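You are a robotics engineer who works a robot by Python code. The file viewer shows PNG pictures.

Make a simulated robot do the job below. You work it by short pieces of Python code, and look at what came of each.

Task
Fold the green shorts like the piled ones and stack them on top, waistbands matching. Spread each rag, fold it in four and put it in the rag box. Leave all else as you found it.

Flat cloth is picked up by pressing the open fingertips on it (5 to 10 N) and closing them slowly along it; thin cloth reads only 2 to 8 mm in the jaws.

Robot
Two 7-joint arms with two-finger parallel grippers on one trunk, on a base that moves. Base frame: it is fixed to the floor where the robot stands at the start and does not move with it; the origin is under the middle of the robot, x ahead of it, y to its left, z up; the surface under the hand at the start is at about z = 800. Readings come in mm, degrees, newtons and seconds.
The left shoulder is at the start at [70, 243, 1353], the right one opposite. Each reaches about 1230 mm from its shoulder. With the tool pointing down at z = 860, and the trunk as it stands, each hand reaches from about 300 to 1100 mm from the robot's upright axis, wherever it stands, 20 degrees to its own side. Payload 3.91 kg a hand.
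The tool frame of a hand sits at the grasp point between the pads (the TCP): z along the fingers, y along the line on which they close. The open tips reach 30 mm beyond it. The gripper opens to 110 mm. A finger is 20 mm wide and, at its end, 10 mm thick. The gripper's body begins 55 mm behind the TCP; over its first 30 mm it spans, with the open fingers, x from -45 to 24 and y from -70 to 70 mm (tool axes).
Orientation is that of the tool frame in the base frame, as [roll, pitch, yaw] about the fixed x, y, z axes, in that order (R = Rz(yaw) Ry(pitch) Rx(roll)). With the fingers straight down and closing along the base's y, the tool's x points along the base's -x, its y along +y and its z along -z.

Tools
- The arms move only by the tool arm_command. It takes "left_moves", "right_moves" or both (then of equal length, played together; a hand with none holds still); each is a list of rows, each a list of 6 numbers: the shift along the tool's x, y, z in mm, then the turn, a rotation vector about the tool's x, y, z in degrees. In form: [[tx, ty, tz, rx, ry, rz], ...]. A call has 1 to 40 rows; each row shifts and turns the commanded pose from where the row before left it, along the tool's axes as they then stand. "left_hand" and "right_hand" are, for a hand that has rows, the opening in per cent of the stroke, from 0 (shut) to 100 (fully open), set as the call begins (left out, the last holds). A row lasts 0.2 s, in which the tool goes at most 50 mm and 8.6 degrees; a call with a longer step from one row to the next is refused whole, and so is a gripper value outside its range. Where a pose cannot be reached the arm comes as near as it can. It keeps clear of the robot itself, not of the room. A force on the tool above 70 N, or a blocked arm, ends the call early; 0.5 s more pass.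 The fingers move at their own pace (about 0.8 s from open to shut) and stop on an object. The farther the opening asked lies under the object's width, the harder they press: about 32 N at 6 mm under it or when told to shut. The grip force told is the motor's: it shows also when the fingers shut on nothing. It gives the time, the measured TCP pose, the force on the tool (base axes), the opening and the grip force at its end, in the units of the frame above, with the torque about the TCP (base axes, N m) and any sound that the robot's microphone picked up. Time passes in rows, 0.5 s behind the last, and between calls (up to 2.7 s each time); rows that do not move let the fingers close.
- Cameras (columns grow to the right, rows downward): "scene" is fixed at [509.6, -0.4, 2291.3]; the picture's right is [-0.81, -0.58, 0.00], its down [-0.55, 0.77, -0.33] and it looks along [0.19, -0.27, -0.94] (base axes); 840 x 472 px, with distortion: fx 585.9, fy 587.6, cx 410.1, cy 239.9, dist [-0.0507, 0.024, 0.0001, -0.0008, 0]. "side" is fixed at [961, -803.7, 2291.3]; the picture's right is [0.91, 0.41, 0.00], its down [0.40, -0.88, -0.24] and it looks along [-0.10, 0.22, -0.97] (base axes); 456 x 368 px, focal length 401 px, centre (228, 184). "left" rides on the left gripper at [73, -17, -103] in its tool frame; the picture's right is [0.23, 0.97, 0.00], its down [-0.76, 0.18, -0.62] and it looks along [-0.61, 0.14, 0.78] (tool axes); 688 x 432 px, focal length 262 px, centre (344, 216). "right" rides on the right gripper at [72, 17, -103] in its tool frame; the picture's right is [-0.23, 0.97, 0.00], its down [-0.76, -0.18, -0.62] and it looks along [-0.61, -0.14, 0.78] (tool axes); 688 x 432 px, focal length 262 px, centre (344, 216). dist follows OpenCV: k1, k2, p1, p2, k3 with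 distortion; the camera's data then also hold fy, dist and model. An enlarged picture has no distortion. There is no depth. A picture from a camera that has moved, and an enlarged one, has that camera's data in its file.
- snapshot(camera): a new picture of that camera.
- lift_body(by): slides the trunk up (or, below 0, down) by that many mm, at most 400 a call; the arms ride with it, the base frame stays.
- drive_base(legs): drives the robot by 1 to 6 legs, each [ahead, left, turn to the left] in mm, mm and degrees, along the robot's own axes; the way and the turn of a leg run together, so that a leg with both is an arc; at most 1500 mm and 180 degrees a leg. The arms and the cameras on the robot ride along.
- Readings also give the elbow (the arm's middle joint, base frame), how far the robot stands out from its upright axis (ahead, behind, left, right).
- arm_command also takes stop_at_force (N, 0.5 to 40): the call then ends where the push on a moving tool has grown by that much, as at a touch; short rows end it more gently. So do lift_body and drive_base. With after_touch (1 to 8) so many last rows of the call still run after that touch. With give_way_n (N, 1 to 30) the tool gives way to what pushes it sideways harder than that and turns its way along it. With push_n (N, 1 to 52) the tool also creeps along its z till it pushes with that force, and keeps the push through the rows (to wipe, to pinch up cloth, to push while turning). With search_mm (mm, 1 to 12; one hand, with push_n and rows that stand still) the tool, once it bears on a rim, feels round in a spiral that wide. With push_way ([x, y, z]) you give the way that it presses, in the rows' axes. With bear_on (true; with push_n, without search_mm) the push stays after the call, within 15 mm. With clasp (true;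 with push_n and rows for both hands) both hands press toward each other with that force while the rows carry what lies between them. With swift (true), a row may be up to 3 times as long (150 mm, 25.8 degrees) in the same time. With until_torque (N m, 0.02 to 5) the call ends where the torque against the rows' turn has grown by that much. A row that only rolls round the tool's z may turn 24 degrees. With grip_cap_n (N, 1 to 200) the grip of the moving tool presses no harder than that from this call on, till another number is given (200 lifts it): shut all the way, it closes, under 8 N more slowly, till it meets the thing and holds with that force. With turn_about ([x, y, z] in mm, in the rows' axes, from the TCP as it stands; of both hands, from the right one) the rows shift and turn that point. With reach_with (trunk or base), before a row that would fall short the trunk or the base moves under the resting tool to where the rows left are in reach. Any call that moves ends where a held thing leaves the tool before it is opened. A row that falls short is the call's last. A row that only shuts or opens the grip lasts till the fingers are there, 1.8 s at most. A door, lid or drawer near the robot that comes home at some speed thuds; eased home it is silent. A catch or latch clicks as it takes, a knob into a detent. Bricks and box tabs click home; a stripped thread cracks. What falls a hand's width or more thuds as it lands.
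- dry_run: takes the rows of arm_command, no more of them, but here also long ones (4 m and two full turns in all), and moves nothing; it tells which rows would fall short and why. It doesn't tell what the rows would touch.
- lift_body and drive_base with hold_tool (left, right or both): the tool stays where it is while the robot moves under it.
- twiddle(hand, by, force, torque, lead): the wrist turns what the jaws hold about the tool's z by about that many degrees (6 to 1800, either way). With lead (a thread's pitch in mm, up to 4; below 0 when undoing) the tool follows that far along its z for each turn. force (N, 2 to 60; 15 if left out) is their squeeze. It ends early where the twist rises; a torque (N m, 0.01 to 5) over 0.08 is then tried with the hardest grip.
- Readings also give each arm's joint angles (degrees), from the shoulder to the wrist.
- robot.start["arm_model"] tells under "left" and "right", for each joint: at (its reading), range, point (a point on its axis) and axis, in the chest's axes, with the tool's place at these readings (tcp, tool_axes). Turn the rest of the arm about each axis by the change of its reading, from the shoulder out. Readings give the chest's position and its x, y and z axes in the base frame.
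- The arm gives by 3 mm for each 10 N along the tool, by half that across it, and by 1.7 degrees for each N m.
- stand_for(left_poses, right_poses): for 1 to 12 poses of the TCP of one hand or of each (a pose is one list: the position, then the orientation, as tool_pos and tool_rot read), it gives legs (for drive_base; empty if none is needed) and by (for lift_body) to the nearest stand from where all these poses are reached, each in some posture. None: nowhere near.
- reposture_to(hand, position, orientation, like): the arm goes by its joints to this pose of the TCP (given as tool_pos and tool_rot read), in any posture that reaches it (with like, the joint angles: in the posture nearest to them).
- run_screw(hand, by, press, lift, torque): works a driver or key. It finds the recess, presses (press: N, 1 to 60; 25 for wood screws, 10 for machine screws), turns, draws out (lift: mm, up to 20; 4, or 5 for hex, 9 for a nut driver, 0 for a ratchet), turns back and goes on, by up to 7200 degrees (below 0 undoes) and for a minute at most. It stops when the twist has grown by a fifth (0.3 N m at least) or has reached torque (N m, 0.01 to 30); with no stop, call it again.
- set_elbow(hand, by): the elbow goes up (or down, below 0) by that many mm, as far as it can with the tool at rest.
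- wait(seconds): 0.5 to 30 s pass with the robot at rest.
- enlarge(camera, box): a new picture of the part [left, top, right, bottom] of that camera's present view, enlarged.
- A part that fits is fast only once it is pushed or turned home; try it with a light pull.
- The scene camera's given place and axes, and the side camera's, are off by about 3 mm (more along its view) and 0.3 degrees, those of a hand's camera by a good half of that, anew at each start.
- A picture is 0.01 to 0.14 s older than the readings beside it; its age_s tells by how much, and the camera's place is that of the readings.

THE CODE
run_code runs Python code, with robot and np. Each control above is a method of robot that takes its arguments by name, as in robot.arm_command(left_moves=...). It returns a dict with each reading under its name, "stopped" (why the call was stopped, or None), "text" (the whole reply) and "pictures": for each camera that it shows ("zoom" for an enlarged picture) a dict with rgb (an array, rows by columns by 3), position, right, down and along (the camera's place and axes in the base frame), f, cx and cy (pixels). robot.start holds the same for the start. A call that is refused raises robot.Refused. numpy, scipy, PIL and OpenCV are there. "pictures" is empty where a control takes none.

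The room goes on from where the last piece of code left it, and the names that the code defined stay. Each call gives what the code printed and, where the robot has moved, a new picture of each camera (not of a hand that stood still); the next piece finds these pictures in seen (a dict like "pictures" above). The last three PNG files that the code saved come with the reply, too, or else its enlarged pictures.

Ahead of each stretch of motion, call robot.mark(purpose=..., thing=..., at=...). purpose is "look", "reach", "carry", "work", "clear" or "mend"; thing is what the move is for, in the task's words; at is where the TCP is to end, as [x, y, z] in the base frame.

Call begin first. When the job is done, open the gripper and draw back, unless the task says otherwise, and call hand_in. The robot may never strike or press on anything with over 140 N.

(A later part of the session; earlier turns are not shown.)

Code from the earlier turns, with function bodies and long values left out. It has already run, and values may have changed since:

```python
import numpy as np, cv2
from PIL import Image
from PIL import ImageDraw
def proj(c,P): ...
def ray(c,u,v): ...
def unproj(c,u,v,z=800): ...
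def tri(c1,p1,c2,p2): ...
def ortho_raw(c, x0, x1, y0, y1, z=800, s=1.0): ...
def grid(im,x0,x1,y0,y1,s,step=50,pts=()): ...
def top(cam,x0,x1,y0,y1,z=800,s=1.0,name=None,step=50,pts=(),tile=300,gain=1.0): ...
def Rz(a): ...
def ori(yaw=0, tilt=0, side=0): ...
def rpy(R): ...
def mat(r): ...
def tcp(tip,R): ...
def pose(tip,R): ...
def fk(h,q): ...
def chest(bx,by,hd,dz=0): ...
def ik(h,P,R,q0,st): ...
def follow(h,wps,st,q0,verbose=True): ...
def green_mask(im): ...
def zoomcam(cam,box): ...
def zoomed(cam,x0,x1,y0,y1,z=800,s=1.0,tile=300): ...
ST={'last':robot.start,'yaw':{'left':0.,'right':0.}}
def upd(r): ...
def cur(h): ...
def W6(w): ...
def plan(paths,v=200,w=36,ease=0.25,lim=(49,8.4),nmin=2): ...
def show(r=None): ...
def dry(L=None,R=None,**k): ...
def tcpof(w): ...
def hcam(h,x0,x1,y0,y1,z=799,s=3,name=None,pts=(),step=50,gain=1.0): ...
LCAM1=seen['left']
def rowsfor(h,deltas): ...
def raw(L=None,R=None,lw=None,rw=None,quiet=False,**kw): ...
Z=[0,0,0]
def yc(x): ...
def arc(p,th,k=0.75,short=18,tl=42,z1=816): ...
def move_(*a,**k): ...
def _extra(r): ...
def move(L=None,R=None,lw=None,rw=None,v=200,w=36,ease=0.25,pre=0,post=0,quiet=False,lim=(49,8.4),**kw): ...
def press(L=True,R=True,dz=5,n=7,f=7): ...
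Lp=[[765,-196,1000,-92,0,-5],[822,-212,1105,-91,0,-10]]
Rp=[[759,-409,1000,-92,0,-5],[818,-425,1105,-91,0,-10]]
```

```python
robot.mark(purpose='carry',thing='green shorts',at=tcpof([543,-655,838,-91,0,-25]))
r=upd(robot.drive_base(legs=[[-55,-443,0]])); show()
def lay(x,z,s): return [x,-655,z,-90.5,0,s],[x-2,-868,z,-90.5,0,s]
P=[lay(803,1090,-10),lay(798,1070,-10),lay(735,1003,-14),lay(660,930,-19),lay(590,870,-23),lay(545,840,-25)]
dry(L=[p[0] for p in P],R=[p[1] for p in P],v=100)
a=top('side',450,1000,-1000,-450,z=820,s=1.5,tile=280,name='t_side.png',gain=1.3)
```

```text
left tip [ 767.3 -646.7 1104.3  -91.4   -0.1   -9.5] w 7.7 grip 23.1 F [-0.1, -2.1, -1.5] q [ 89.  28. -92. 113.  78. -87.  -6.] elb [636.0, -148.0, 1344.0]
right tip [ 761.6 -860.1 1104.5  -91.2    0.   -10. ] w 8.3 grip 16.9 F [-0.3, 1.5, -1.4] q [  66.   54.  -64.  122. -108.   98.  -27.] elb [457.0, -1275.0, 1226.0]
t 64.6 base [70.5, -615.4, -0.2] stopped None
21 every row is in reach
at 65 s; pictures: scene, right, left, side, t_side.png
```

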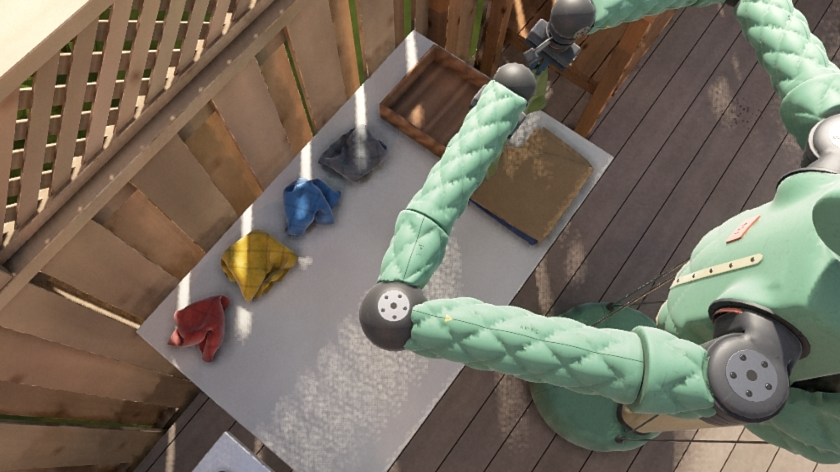

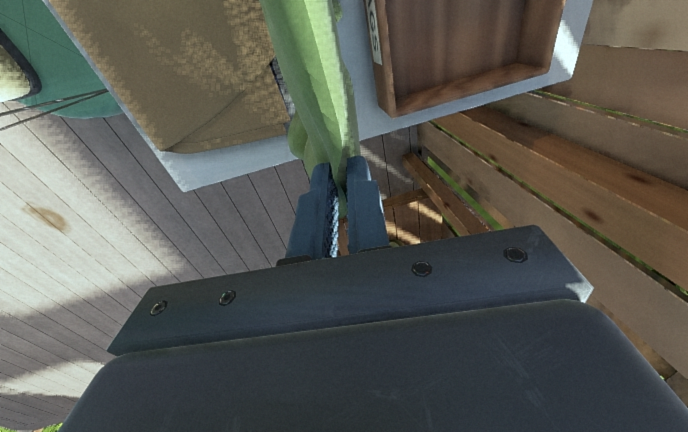

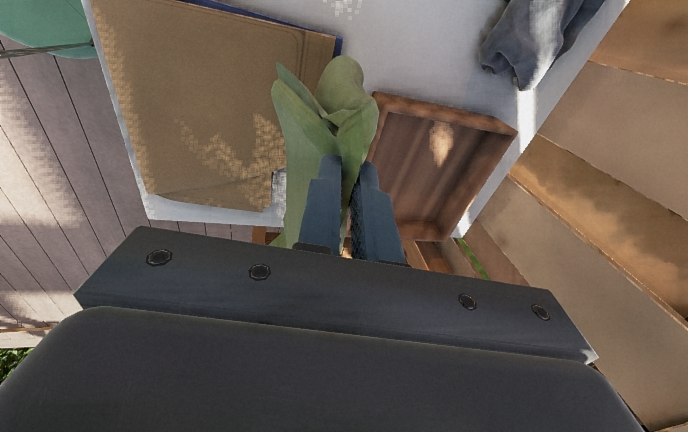

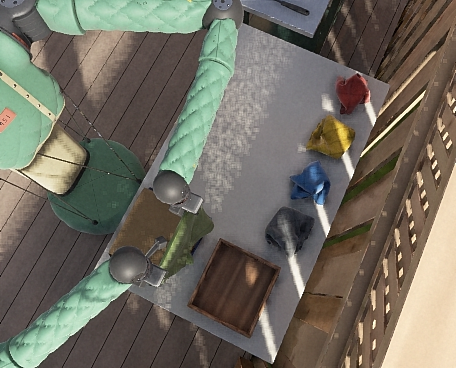

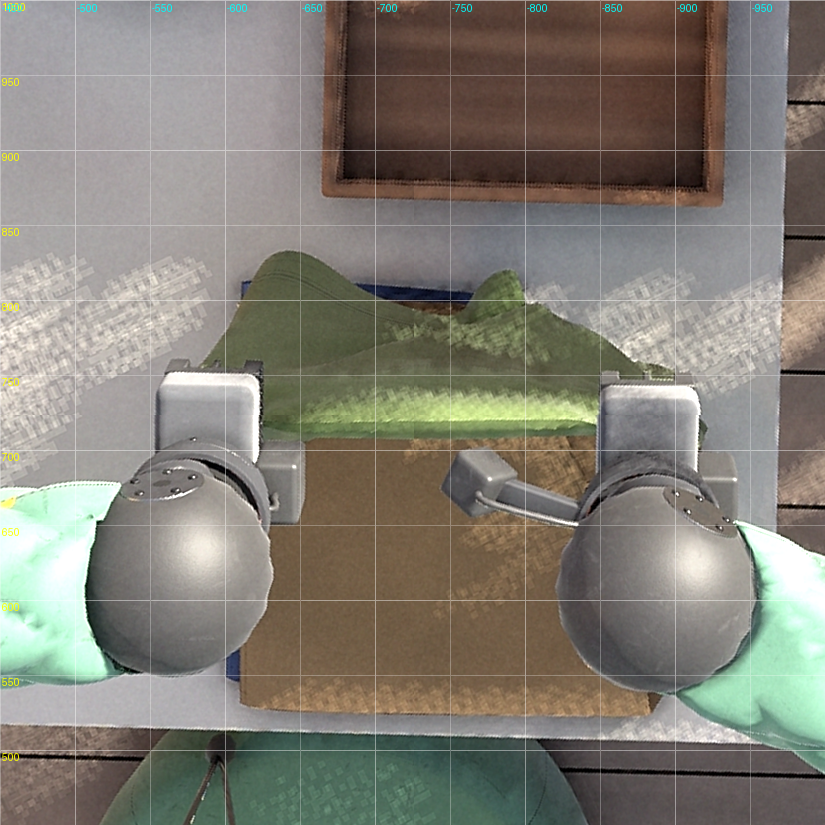

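```python
P=[lay(798,1090,-10),lay(795,1072,-10),lay(740,1008,-14),lay(680,948,-18),lay(600,875,-23),lay(548,840,-25)]
move(L=[p[0] for p in P[:4]],R=[p[1] for p in P[:4]],v=100)
a=top('side',450,900,-1000,-550,z=825,s=2,tile=240,name='t_side.png',gain=1.3)
```

```text
left tip [ 680.2 -654.4  948.3  -90.5   -0.2  -17.9] w 7.7 grip 22.4 F [0.0, -1.1, -0.6] q [  79.   27. -102.  122.   54.  -83.   10.] elb [631.0, -159.0, 1252.0]
right tip [ 678.2 -866.7  948.6  -90.6    0.   -17.9] w 8.0 grip 17.7 F [-0.4, 0.9, -0.3] q [  51.   61.  -70.  131. -131.   84.  -22.] elb [374.0, -1310.0, 1174.0]
t 68.1 base [70.5, -615.2, -0.2] stopped None
at 68 s; pictures: scene, right, left, side, t_side.png
```

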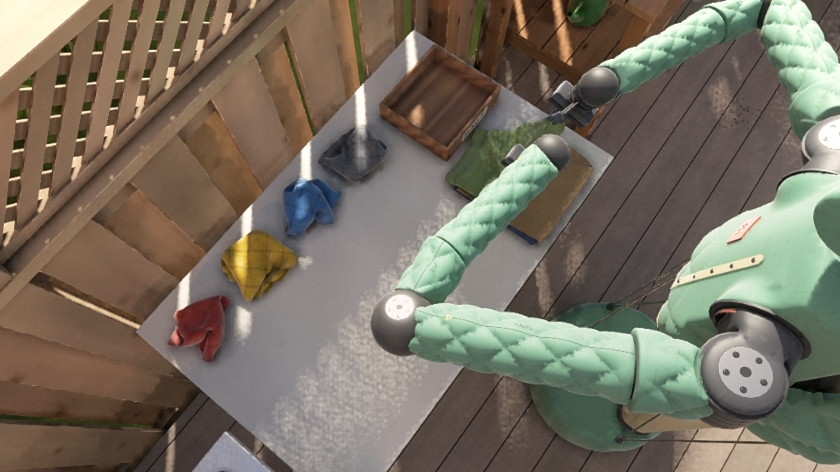

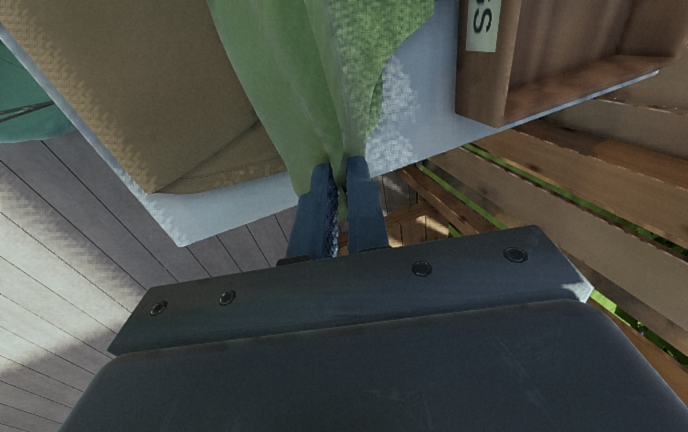

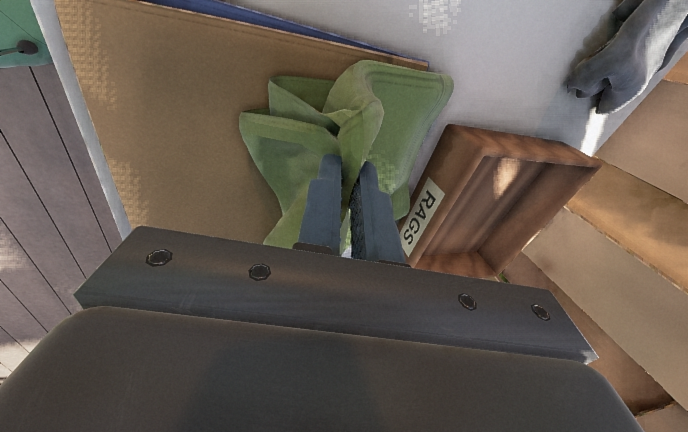

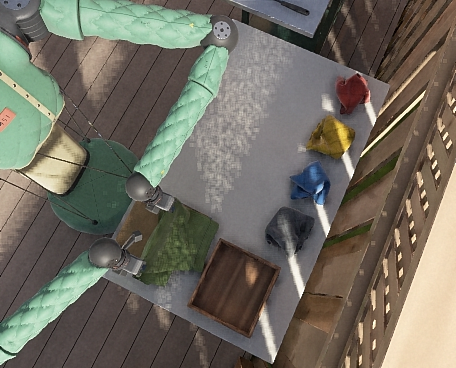

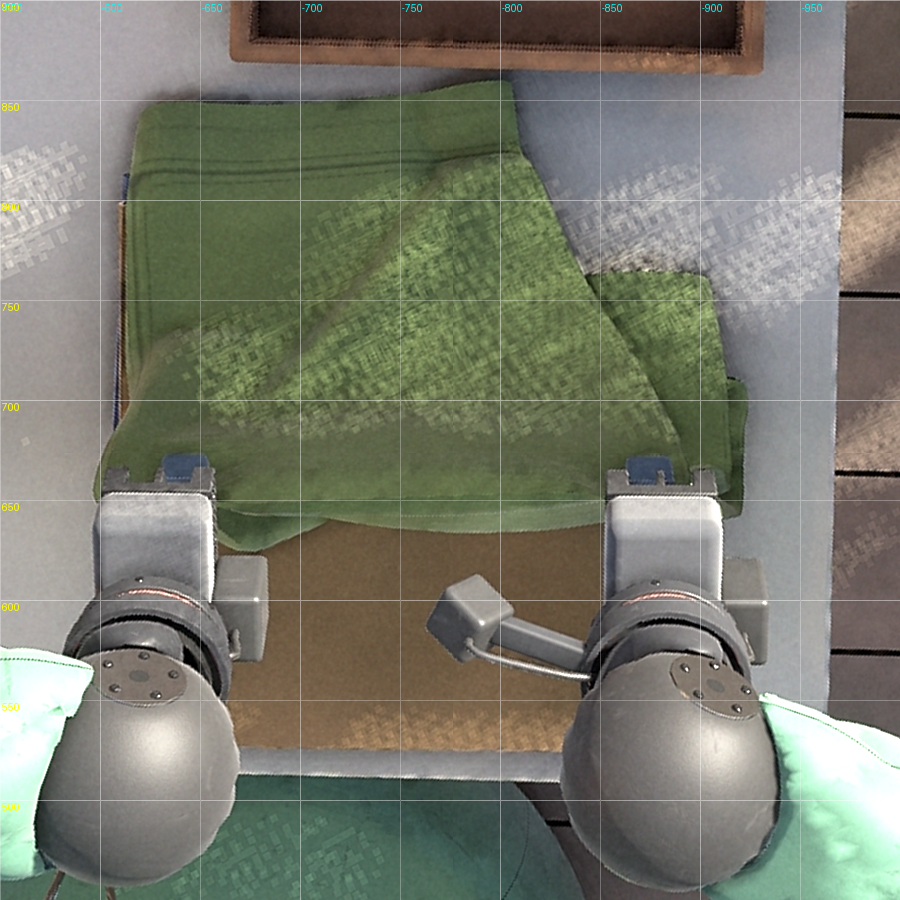

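```python
a=zoomcam('left',[200,30,480,260]); Image.fromarray(np.clip(a['rgb']*1.3,0,255).astype('u1')).save('z.png')
c=seen['left']
for uv in [(240,114),(271,78),(452,80),(265,243)]: print(uv,unproj(c,*uv,822))
a=zoomcam('scene',[430,110,600,250]); Image.fromarray(np.clip(a['rgb']*1.3,0,255).astype('u1')).save('z2.png')
```

```text
(240, 114) [ 626.4 -674.1  822. ]
(271, 78) [ 651.46 -640.95  822.  ]
(452, 80) [ 832.15 -615.64  822.  ]
(265, 243) [ 652.82 -840.24  822.  ]
at 68 s; pictures: z.png, z2.png
```

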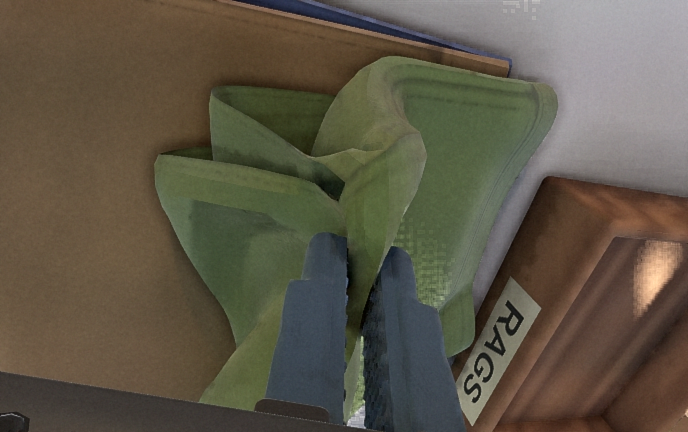

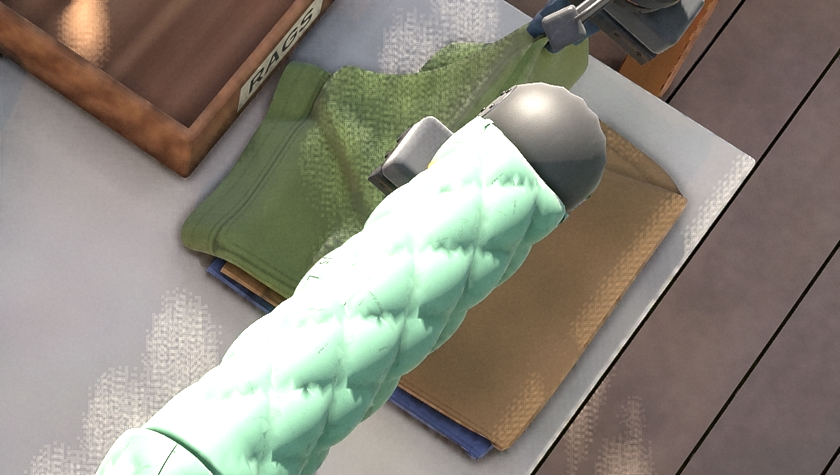

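```python
P=[lay(605,882,-23),lay(560,852,-25),lay(540,843,-26)]
dry(L=[p[0] for p in P],R=[p[1] for p in P],v=80)
move(L=[p[0] for p in P],R=[p[1] for p in P],v=80)
a=top('side',450,900,-1000,-550,z=825,s=2,tile=240,name='t_side.png',gain=1.3)
a=top('scene',450,900,-1000,-550,z=825,s=2,tile=240,name='t_scene.png',gain=1.3)
```

```text
12 every row is in reach
left tip [ 541.3 -654.8  844.5  -90.3   -0.1  -26.4] w 8.0 grip 23.8 F [3.0, -2.4, 5.4] q [  69.   22. -114.  130.   30.  -92.   26.] elb [614.0, -196.0, 1152.0]
right tip [ 539.3 -868.   843.5  -90.3    0.1  -26.3] w 8.3 grip 17.7 F [1.9, 1.7, 3.6] q [  35.   66.  -80.  140. -162.   76.   -9.] elb [288.0, -1333.0, 1146.0]
t 71.2 base [70.5, -615.2, -0.2] stopped None
at 74 s; pictures: scene, right, left, side, t_side.png, t_scene.png
```

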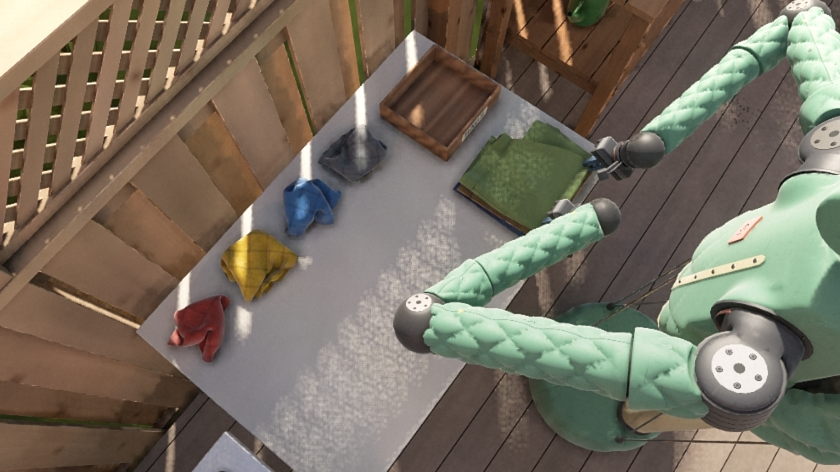

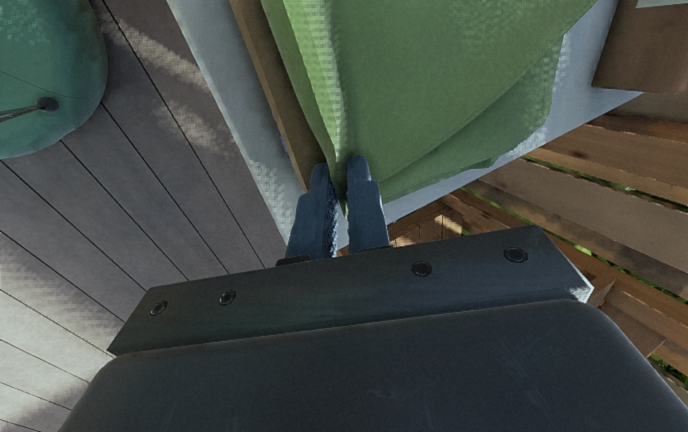

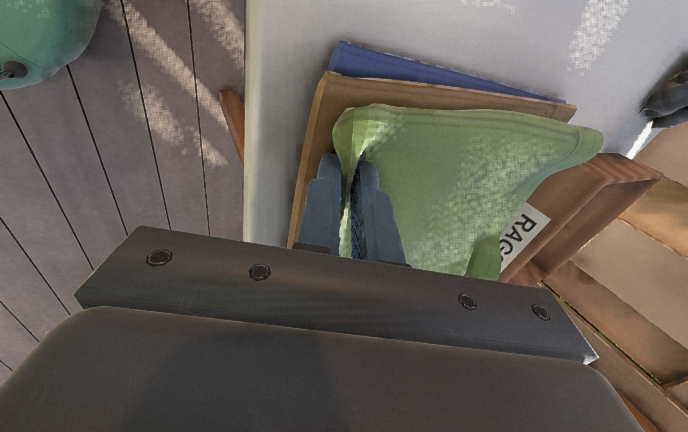

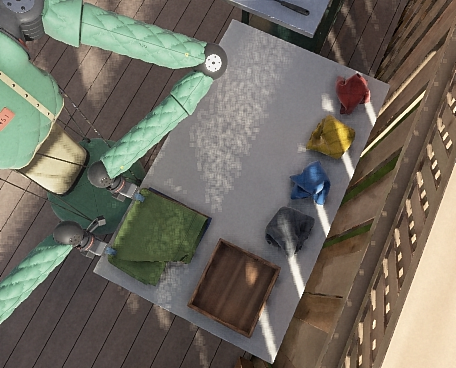

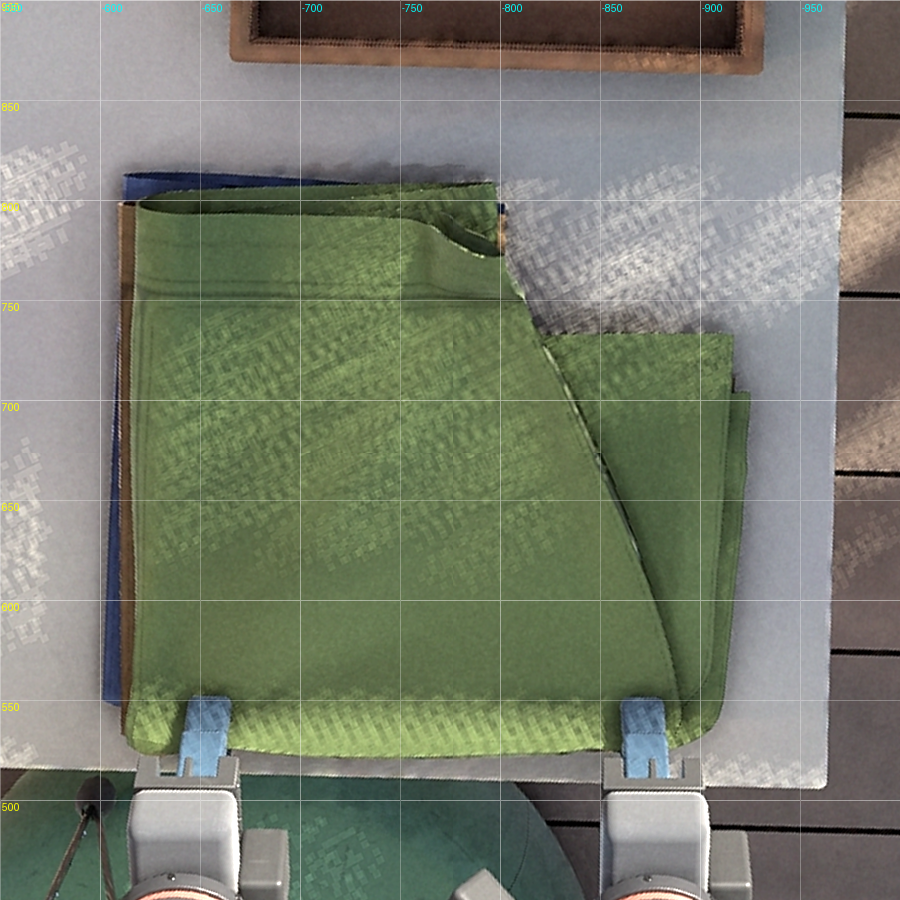

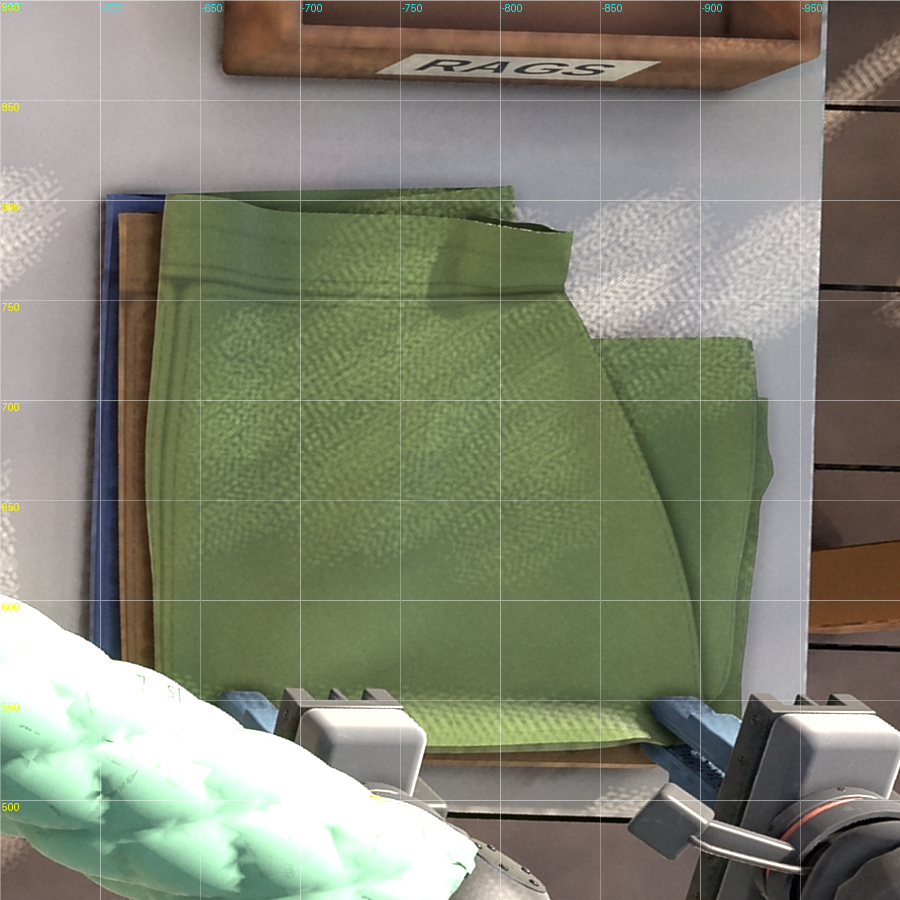

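```python
robot.mark(purpose='clear',thing='green shorts',at=tcpof([560,-655,960,-80,0,-10]))
r=raw(L=[[0,0,3.5],[0,0,3.5]],R=[[0,0,3.5],[0,0,3.5]],quiet=True)
move(L=[[528,-655,878,-90,0,-25],[560,-650,960,-80,0,-10]],R=[[526,-868,878,-90,0,-24],[570,-860,960,-80,0,-10]],lw=27,rw=27,pre=2,v=120)
a=top('side',450,900,-1000,-550,z=835,s=2,tile=240,name='t_side.png',gain=1.3)
```

```text
left tip [ 559.8 -649.8  959.   -80.     0.2  -10.1] w 26.6 grip 0.1 F [0.0, 0.0, -0.4] q [ 73.  26. -97. 131.  59. -94.  26.] elb [621.0, -166.0, 1201.0]
right tip [ 569.4 -859.4  959.5  -80.2   -0.1  -10.1] w 27.2 grip 0.0 F [-0.8, -0.3, 0.2] q [  49.   65.  -72.  141. -125.   86.  -27.] elb [343.0, -1330.0, 1190.0]
t 78.0 base [70.5, -615.2, -0.2] stopped None
at 78 s; pictures: scene, right, left, side, t_side.png
```

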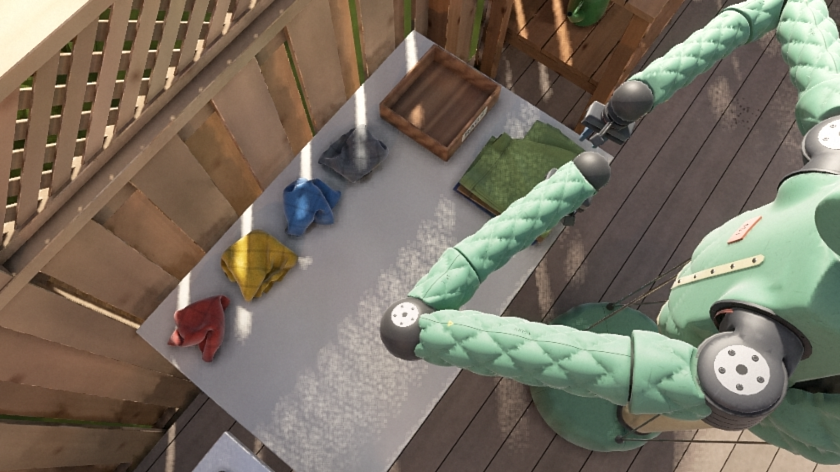

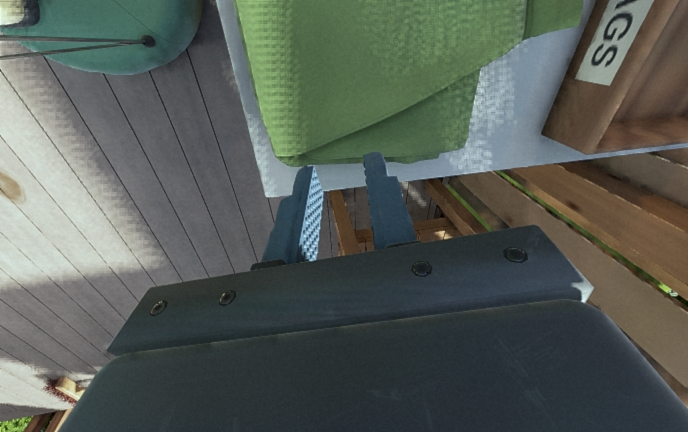

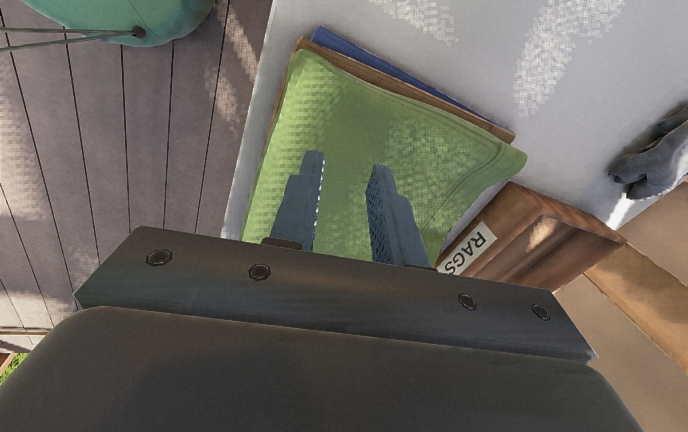

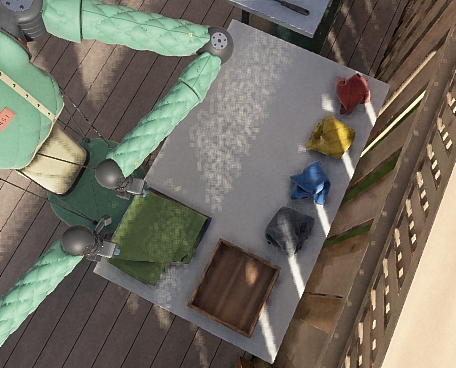

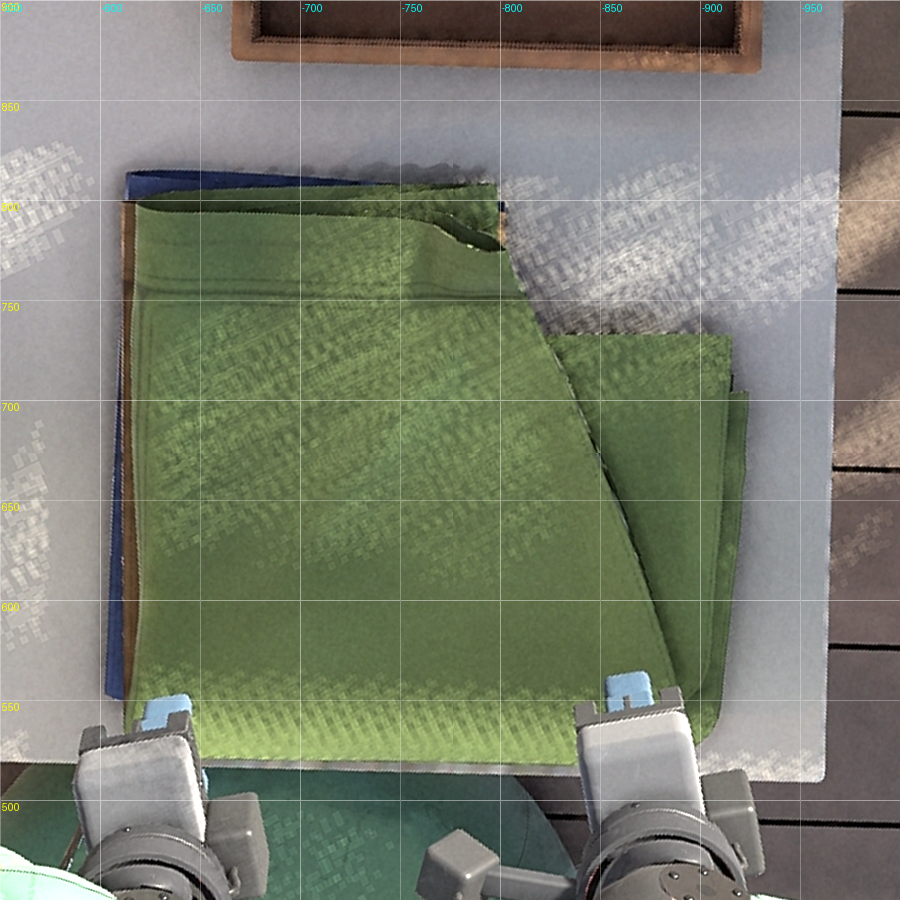

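```python
def pair(x0,x1,y0,y1,z=820,s=3,name='pair.png',gain=1.4,step=20,pts=(),gamma=1.0):
    ims=[]
    for cam in ('scene','side'):
        im=zoomed(cam,x0,x1,y0,y1,z,s,tile=260).astype(float)
        im=np.clip(255*(np.clip(im*gain,0,255)/255)**gamma,0,255).astype('u1')
        ims.append(np.array(ticks(im,x0,x1,y0,y1,s,step,pts)))
    Image.fromarray(np.hstack(ims)).save(name)
def ticks(im,x0,x1,y0,y1,s,step=20,pts=()):
    I=Image.fromarray(im); d=ImageDraw.Draw(I)
    xs=range(int(np.ceil(x0/step))*step,int(x1)+1,step); ys=range(int(np.ceil(y0/step))*step,int(y1)+1,step)
    for x in xs: d.text((1,(x1-x)*s-5),str(x),fill=(255,255,0))
    for y in ys: d.text(((y1-y)*s-10,1),str(y),fill=(0,255,255))
    for x in xs:
        for y in ys:
            q=(y1-y)*s; r=(x1-x)*s; d.rectangle([q-0.5,r-0.5,q+0.5,r+0.5],fill=(255,255,255))
    for p in pts:
        q=(y1-p[1])*s; r=(x1-p[0])*s; d.ellipse([q-4,r-4,q+4,r+4],outline=(255,0,255),width=2)
    return I
pair(990,1200,-650,-430,name='g.png',gain=1.5,gamma=0.8,s=3.4)
pair(990,1210,-440,-220,name='b.png',gain=1.2,gamma=0.9,s=3.4)
pair(1000,1220,-230,-10,name='y.png',gain=1.1,s=3.4)
```

```text
at 78 s; pictures: g.png, b.png, y.png
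```

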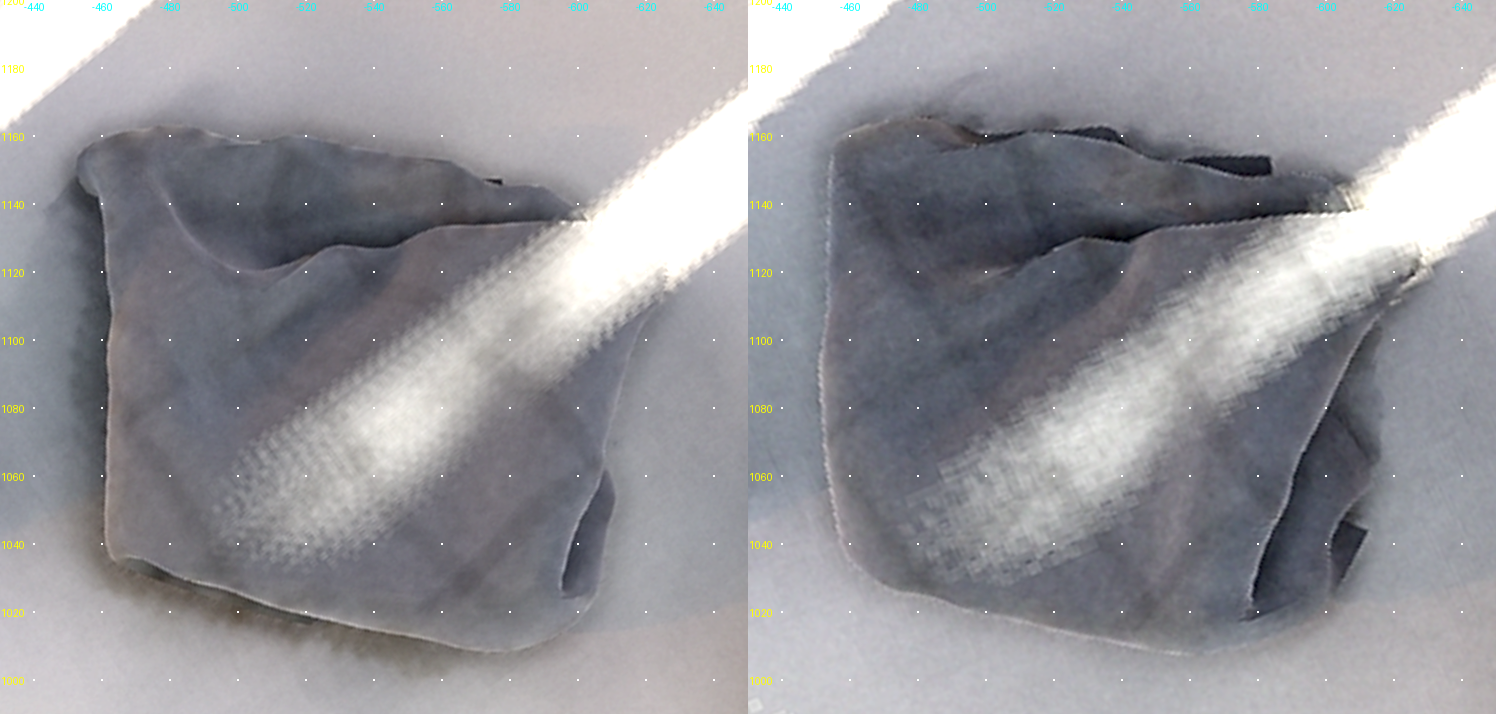

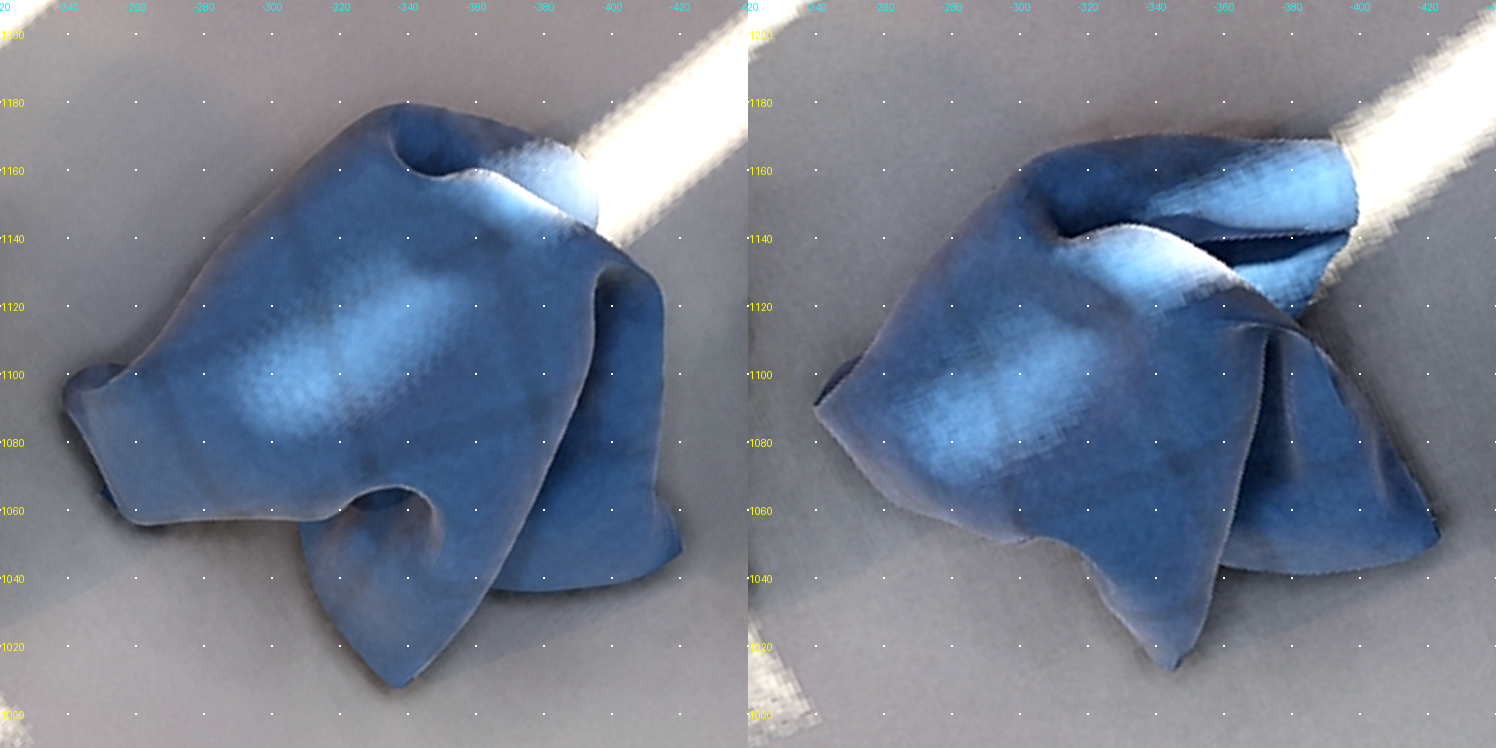

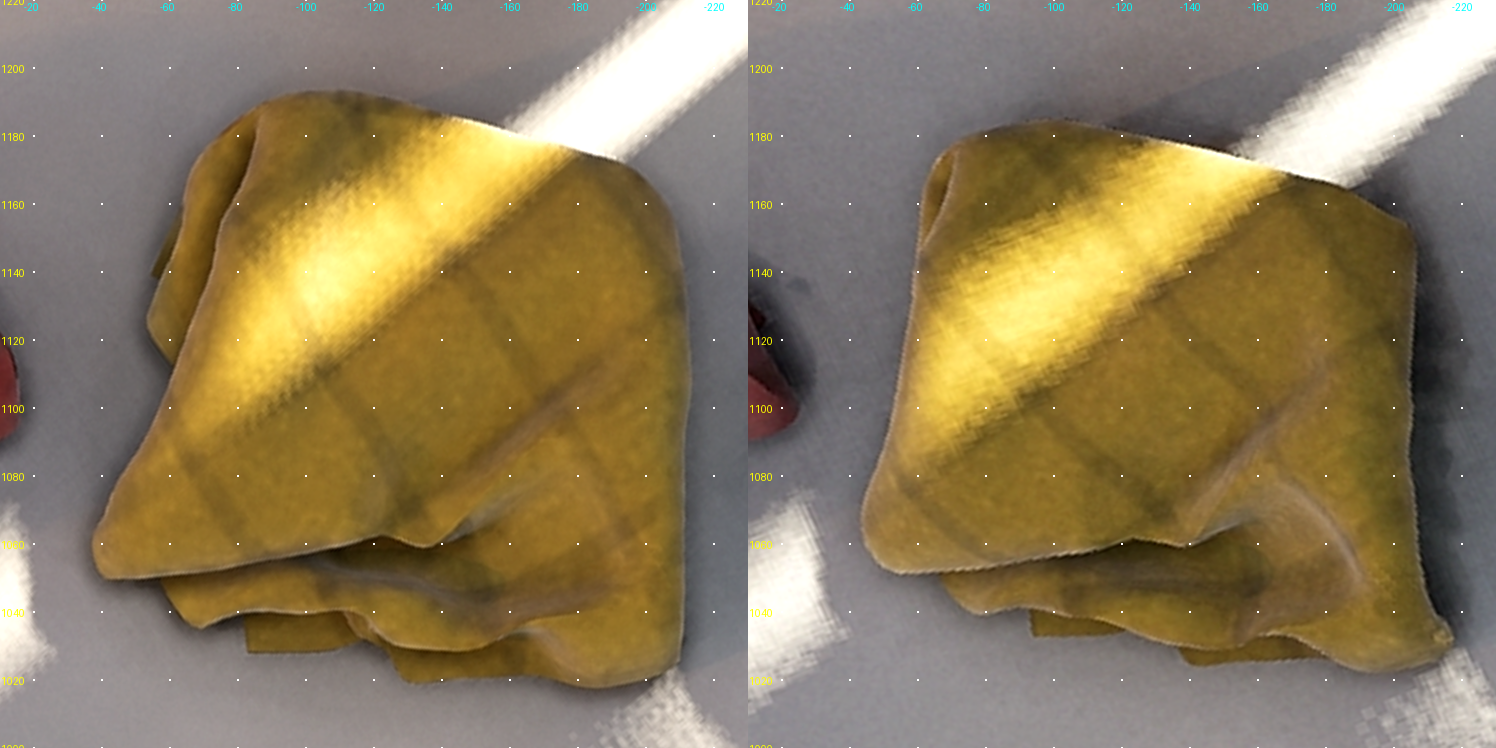

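```python
pair(1000,1220,-30,190,name='r.png',gain=1.3,gamma=0.85,s=3.4)
im=LCAM1['rgb'][30:260,0:440]; Image.fromarray(im).resize((1540,805),Image.LANCZOS).save('l1.png')
a=zoomcam('left',[590,70,688,230]); Image.fromarray(np.clip(a['rgb']*1.5,0,255).astype('u1')).save('z.png')
```

```text
at 78 s; pictures: r.png, l1.png, z.png
```

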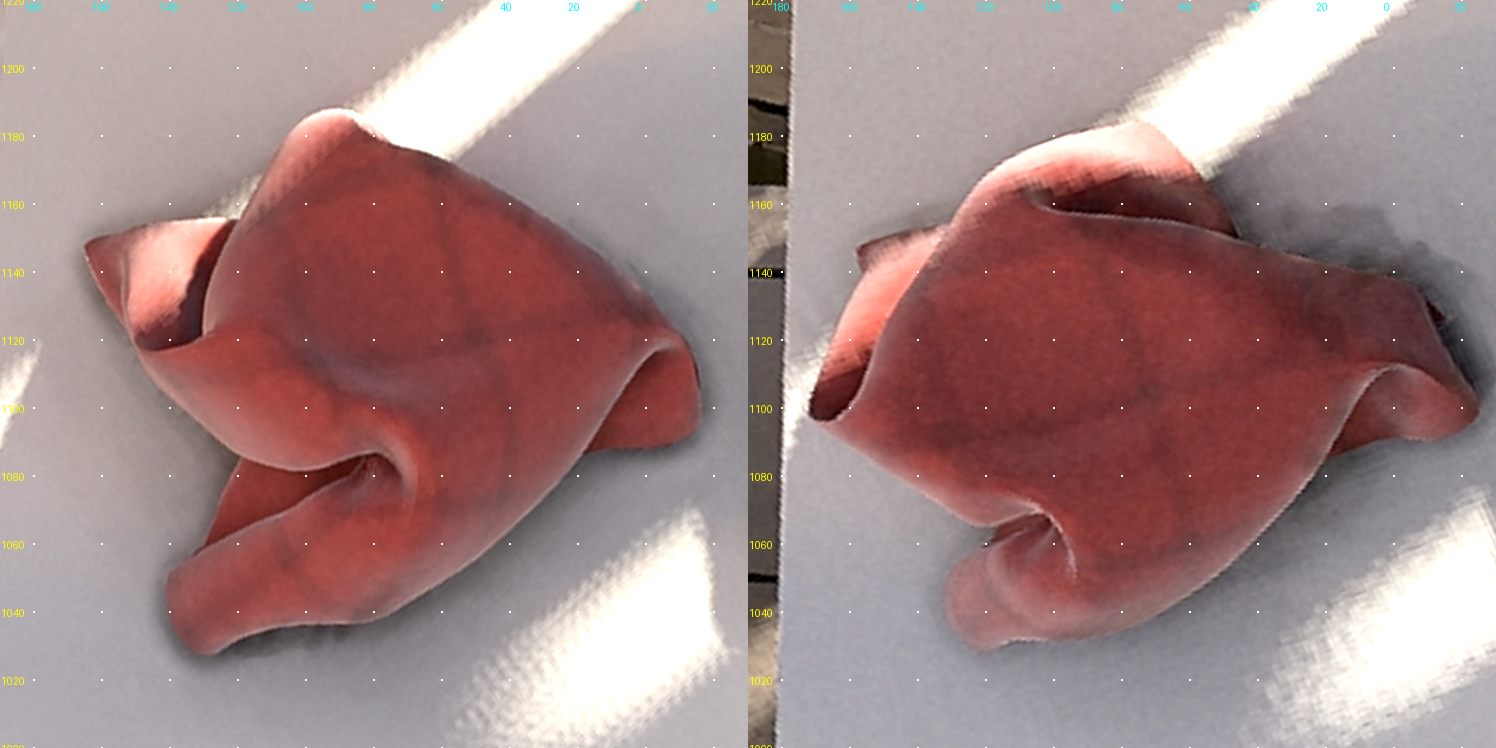

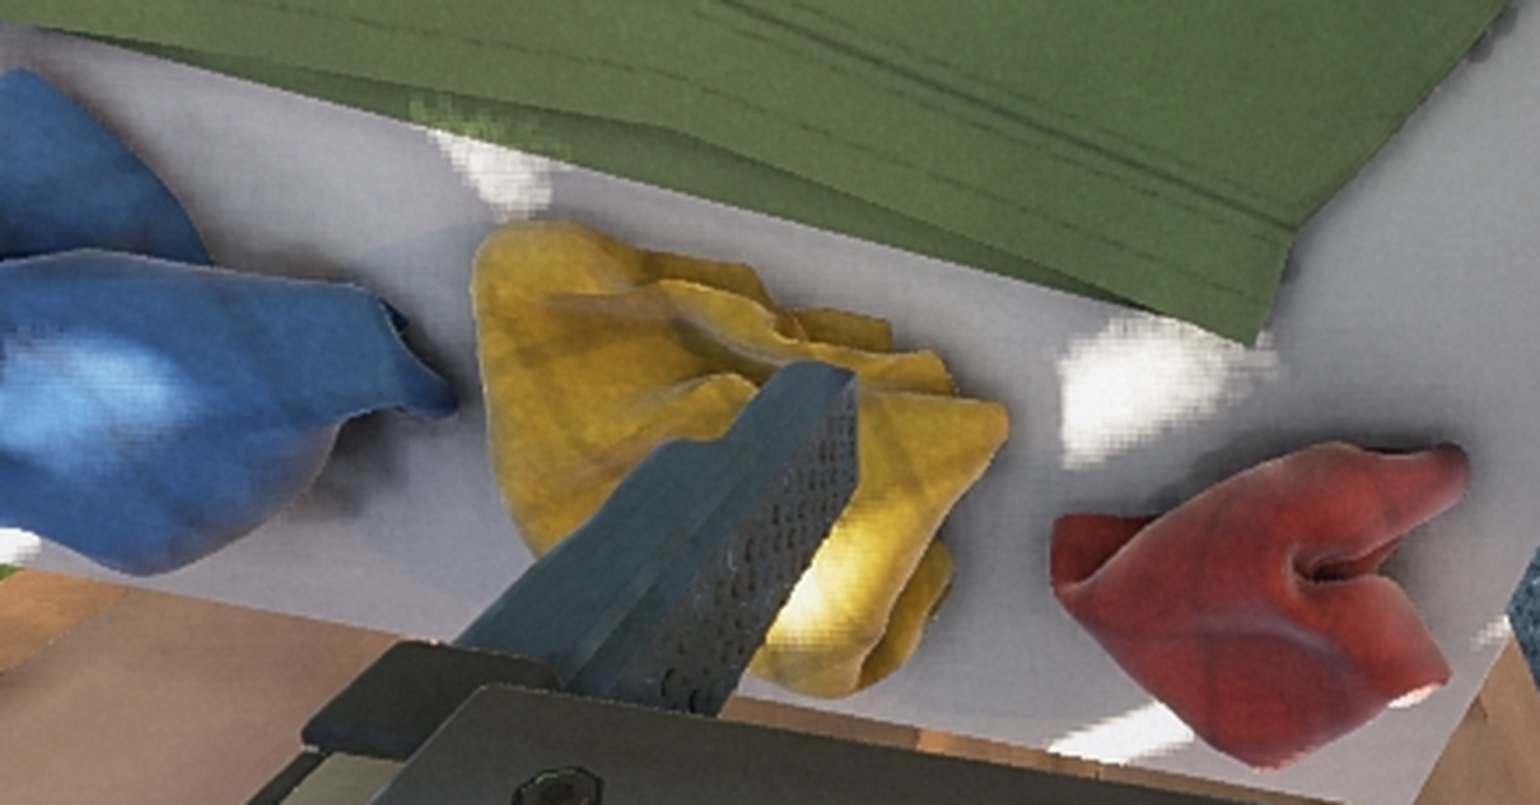

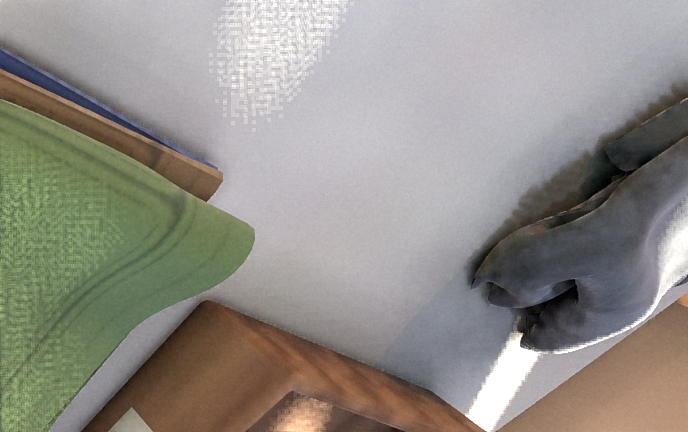

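```python
robot.mark(purpose='reach',thing='grey rag',at=[1100,-590,900])
r=upd(robot.drive_base(legs=[[85,295,0]])); show()
Lp=[[690,-230,965,-40,0,-5],[740,-90,970,0,0,0]]; Rp=[[800,-575,965,-60,5,-5],[1010,-590,945,-30,-8,0]]
dry(L=Lp,R=Rp)
```

```text
left tip [ 646.9 -357.8  958.9  -80.     0.1  -10.1] w 26.6 grip 0.0 F [0.3, -0.2, -0.5] q [ 73.  26. -97. 131.  59. -94.  26.] elb [707.0, 125.0, 1201.0]
right tip [ 656.4 -567.8  959.5  -80.1   -0.2  -10.1] w 27.2 grip 0.1 F [-0.4, 0.3, 0.0] q [  49.   65.  -72.  141. -125.   86.  -27.] elb [430.0, -1039.0, 1190.0]
t 80.8 base [157.4, -320.8, -0.4] stopped None
13 every row is in reach
at 81 s; pictures: scene, right, left, side
```

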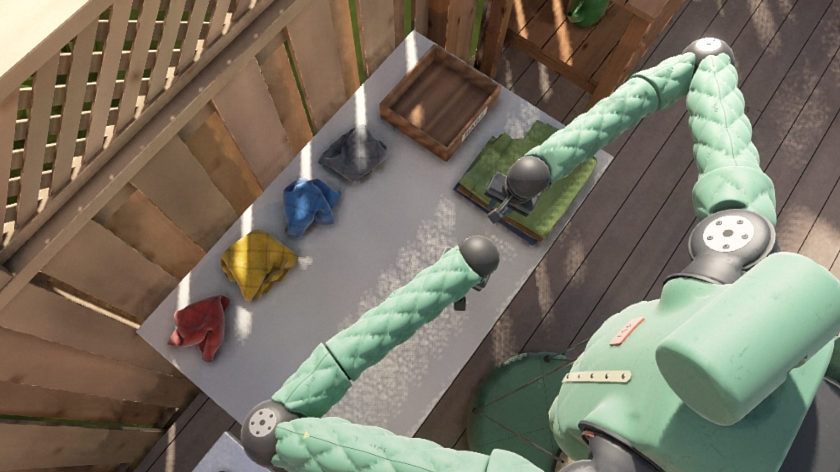

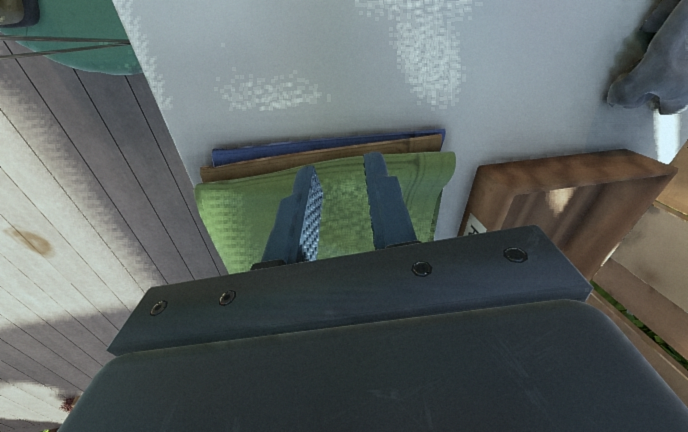

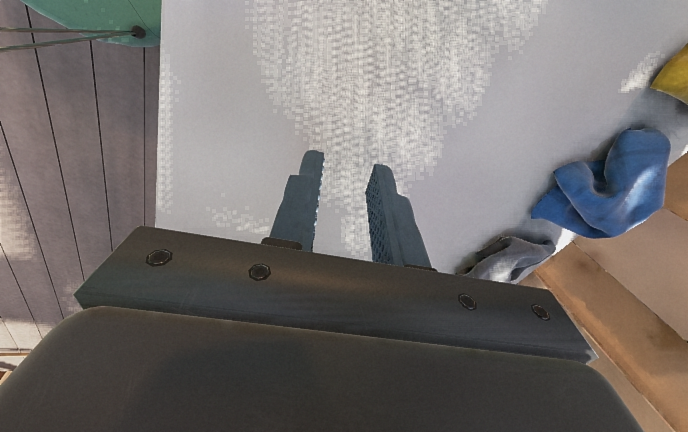

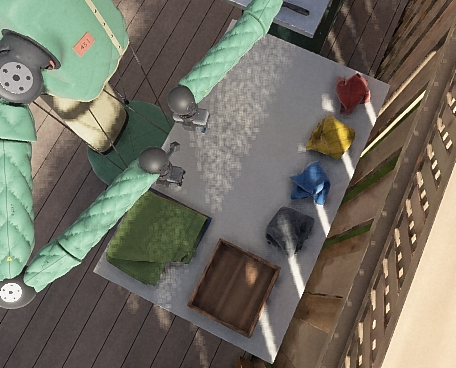

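```python
def zs(cam,box,name,gain=1.3,gamma=0.85,scale=1.5):
    c=zoomcam(cam,box); im=np.clip(255*(np.clip(c['rgb']*gain,0,255)/255)**gamma,0,255).astype('u1')
    I=Image.fromarray(im); I=I.resize((int(I.size[0]*scale),int(I.size[1]*scale)),Image.LANCZOS); I.save(name)
    c=dict(c); c['f']*=scale; c['cx']*=scale; c['cy']*=scale; c['rgb']=np.array(I); return c
c1=zs('right',[590,0,688,125],'z1.png',gain=1.6)
c2=zs('left',[450,215,570,295],'z2.png',gain=1.5)
c3=zs('left',[520,115,688,245],'z3.png')
```

```text
at 81 s; pictures: z1.png, z2.png, z3.png
```

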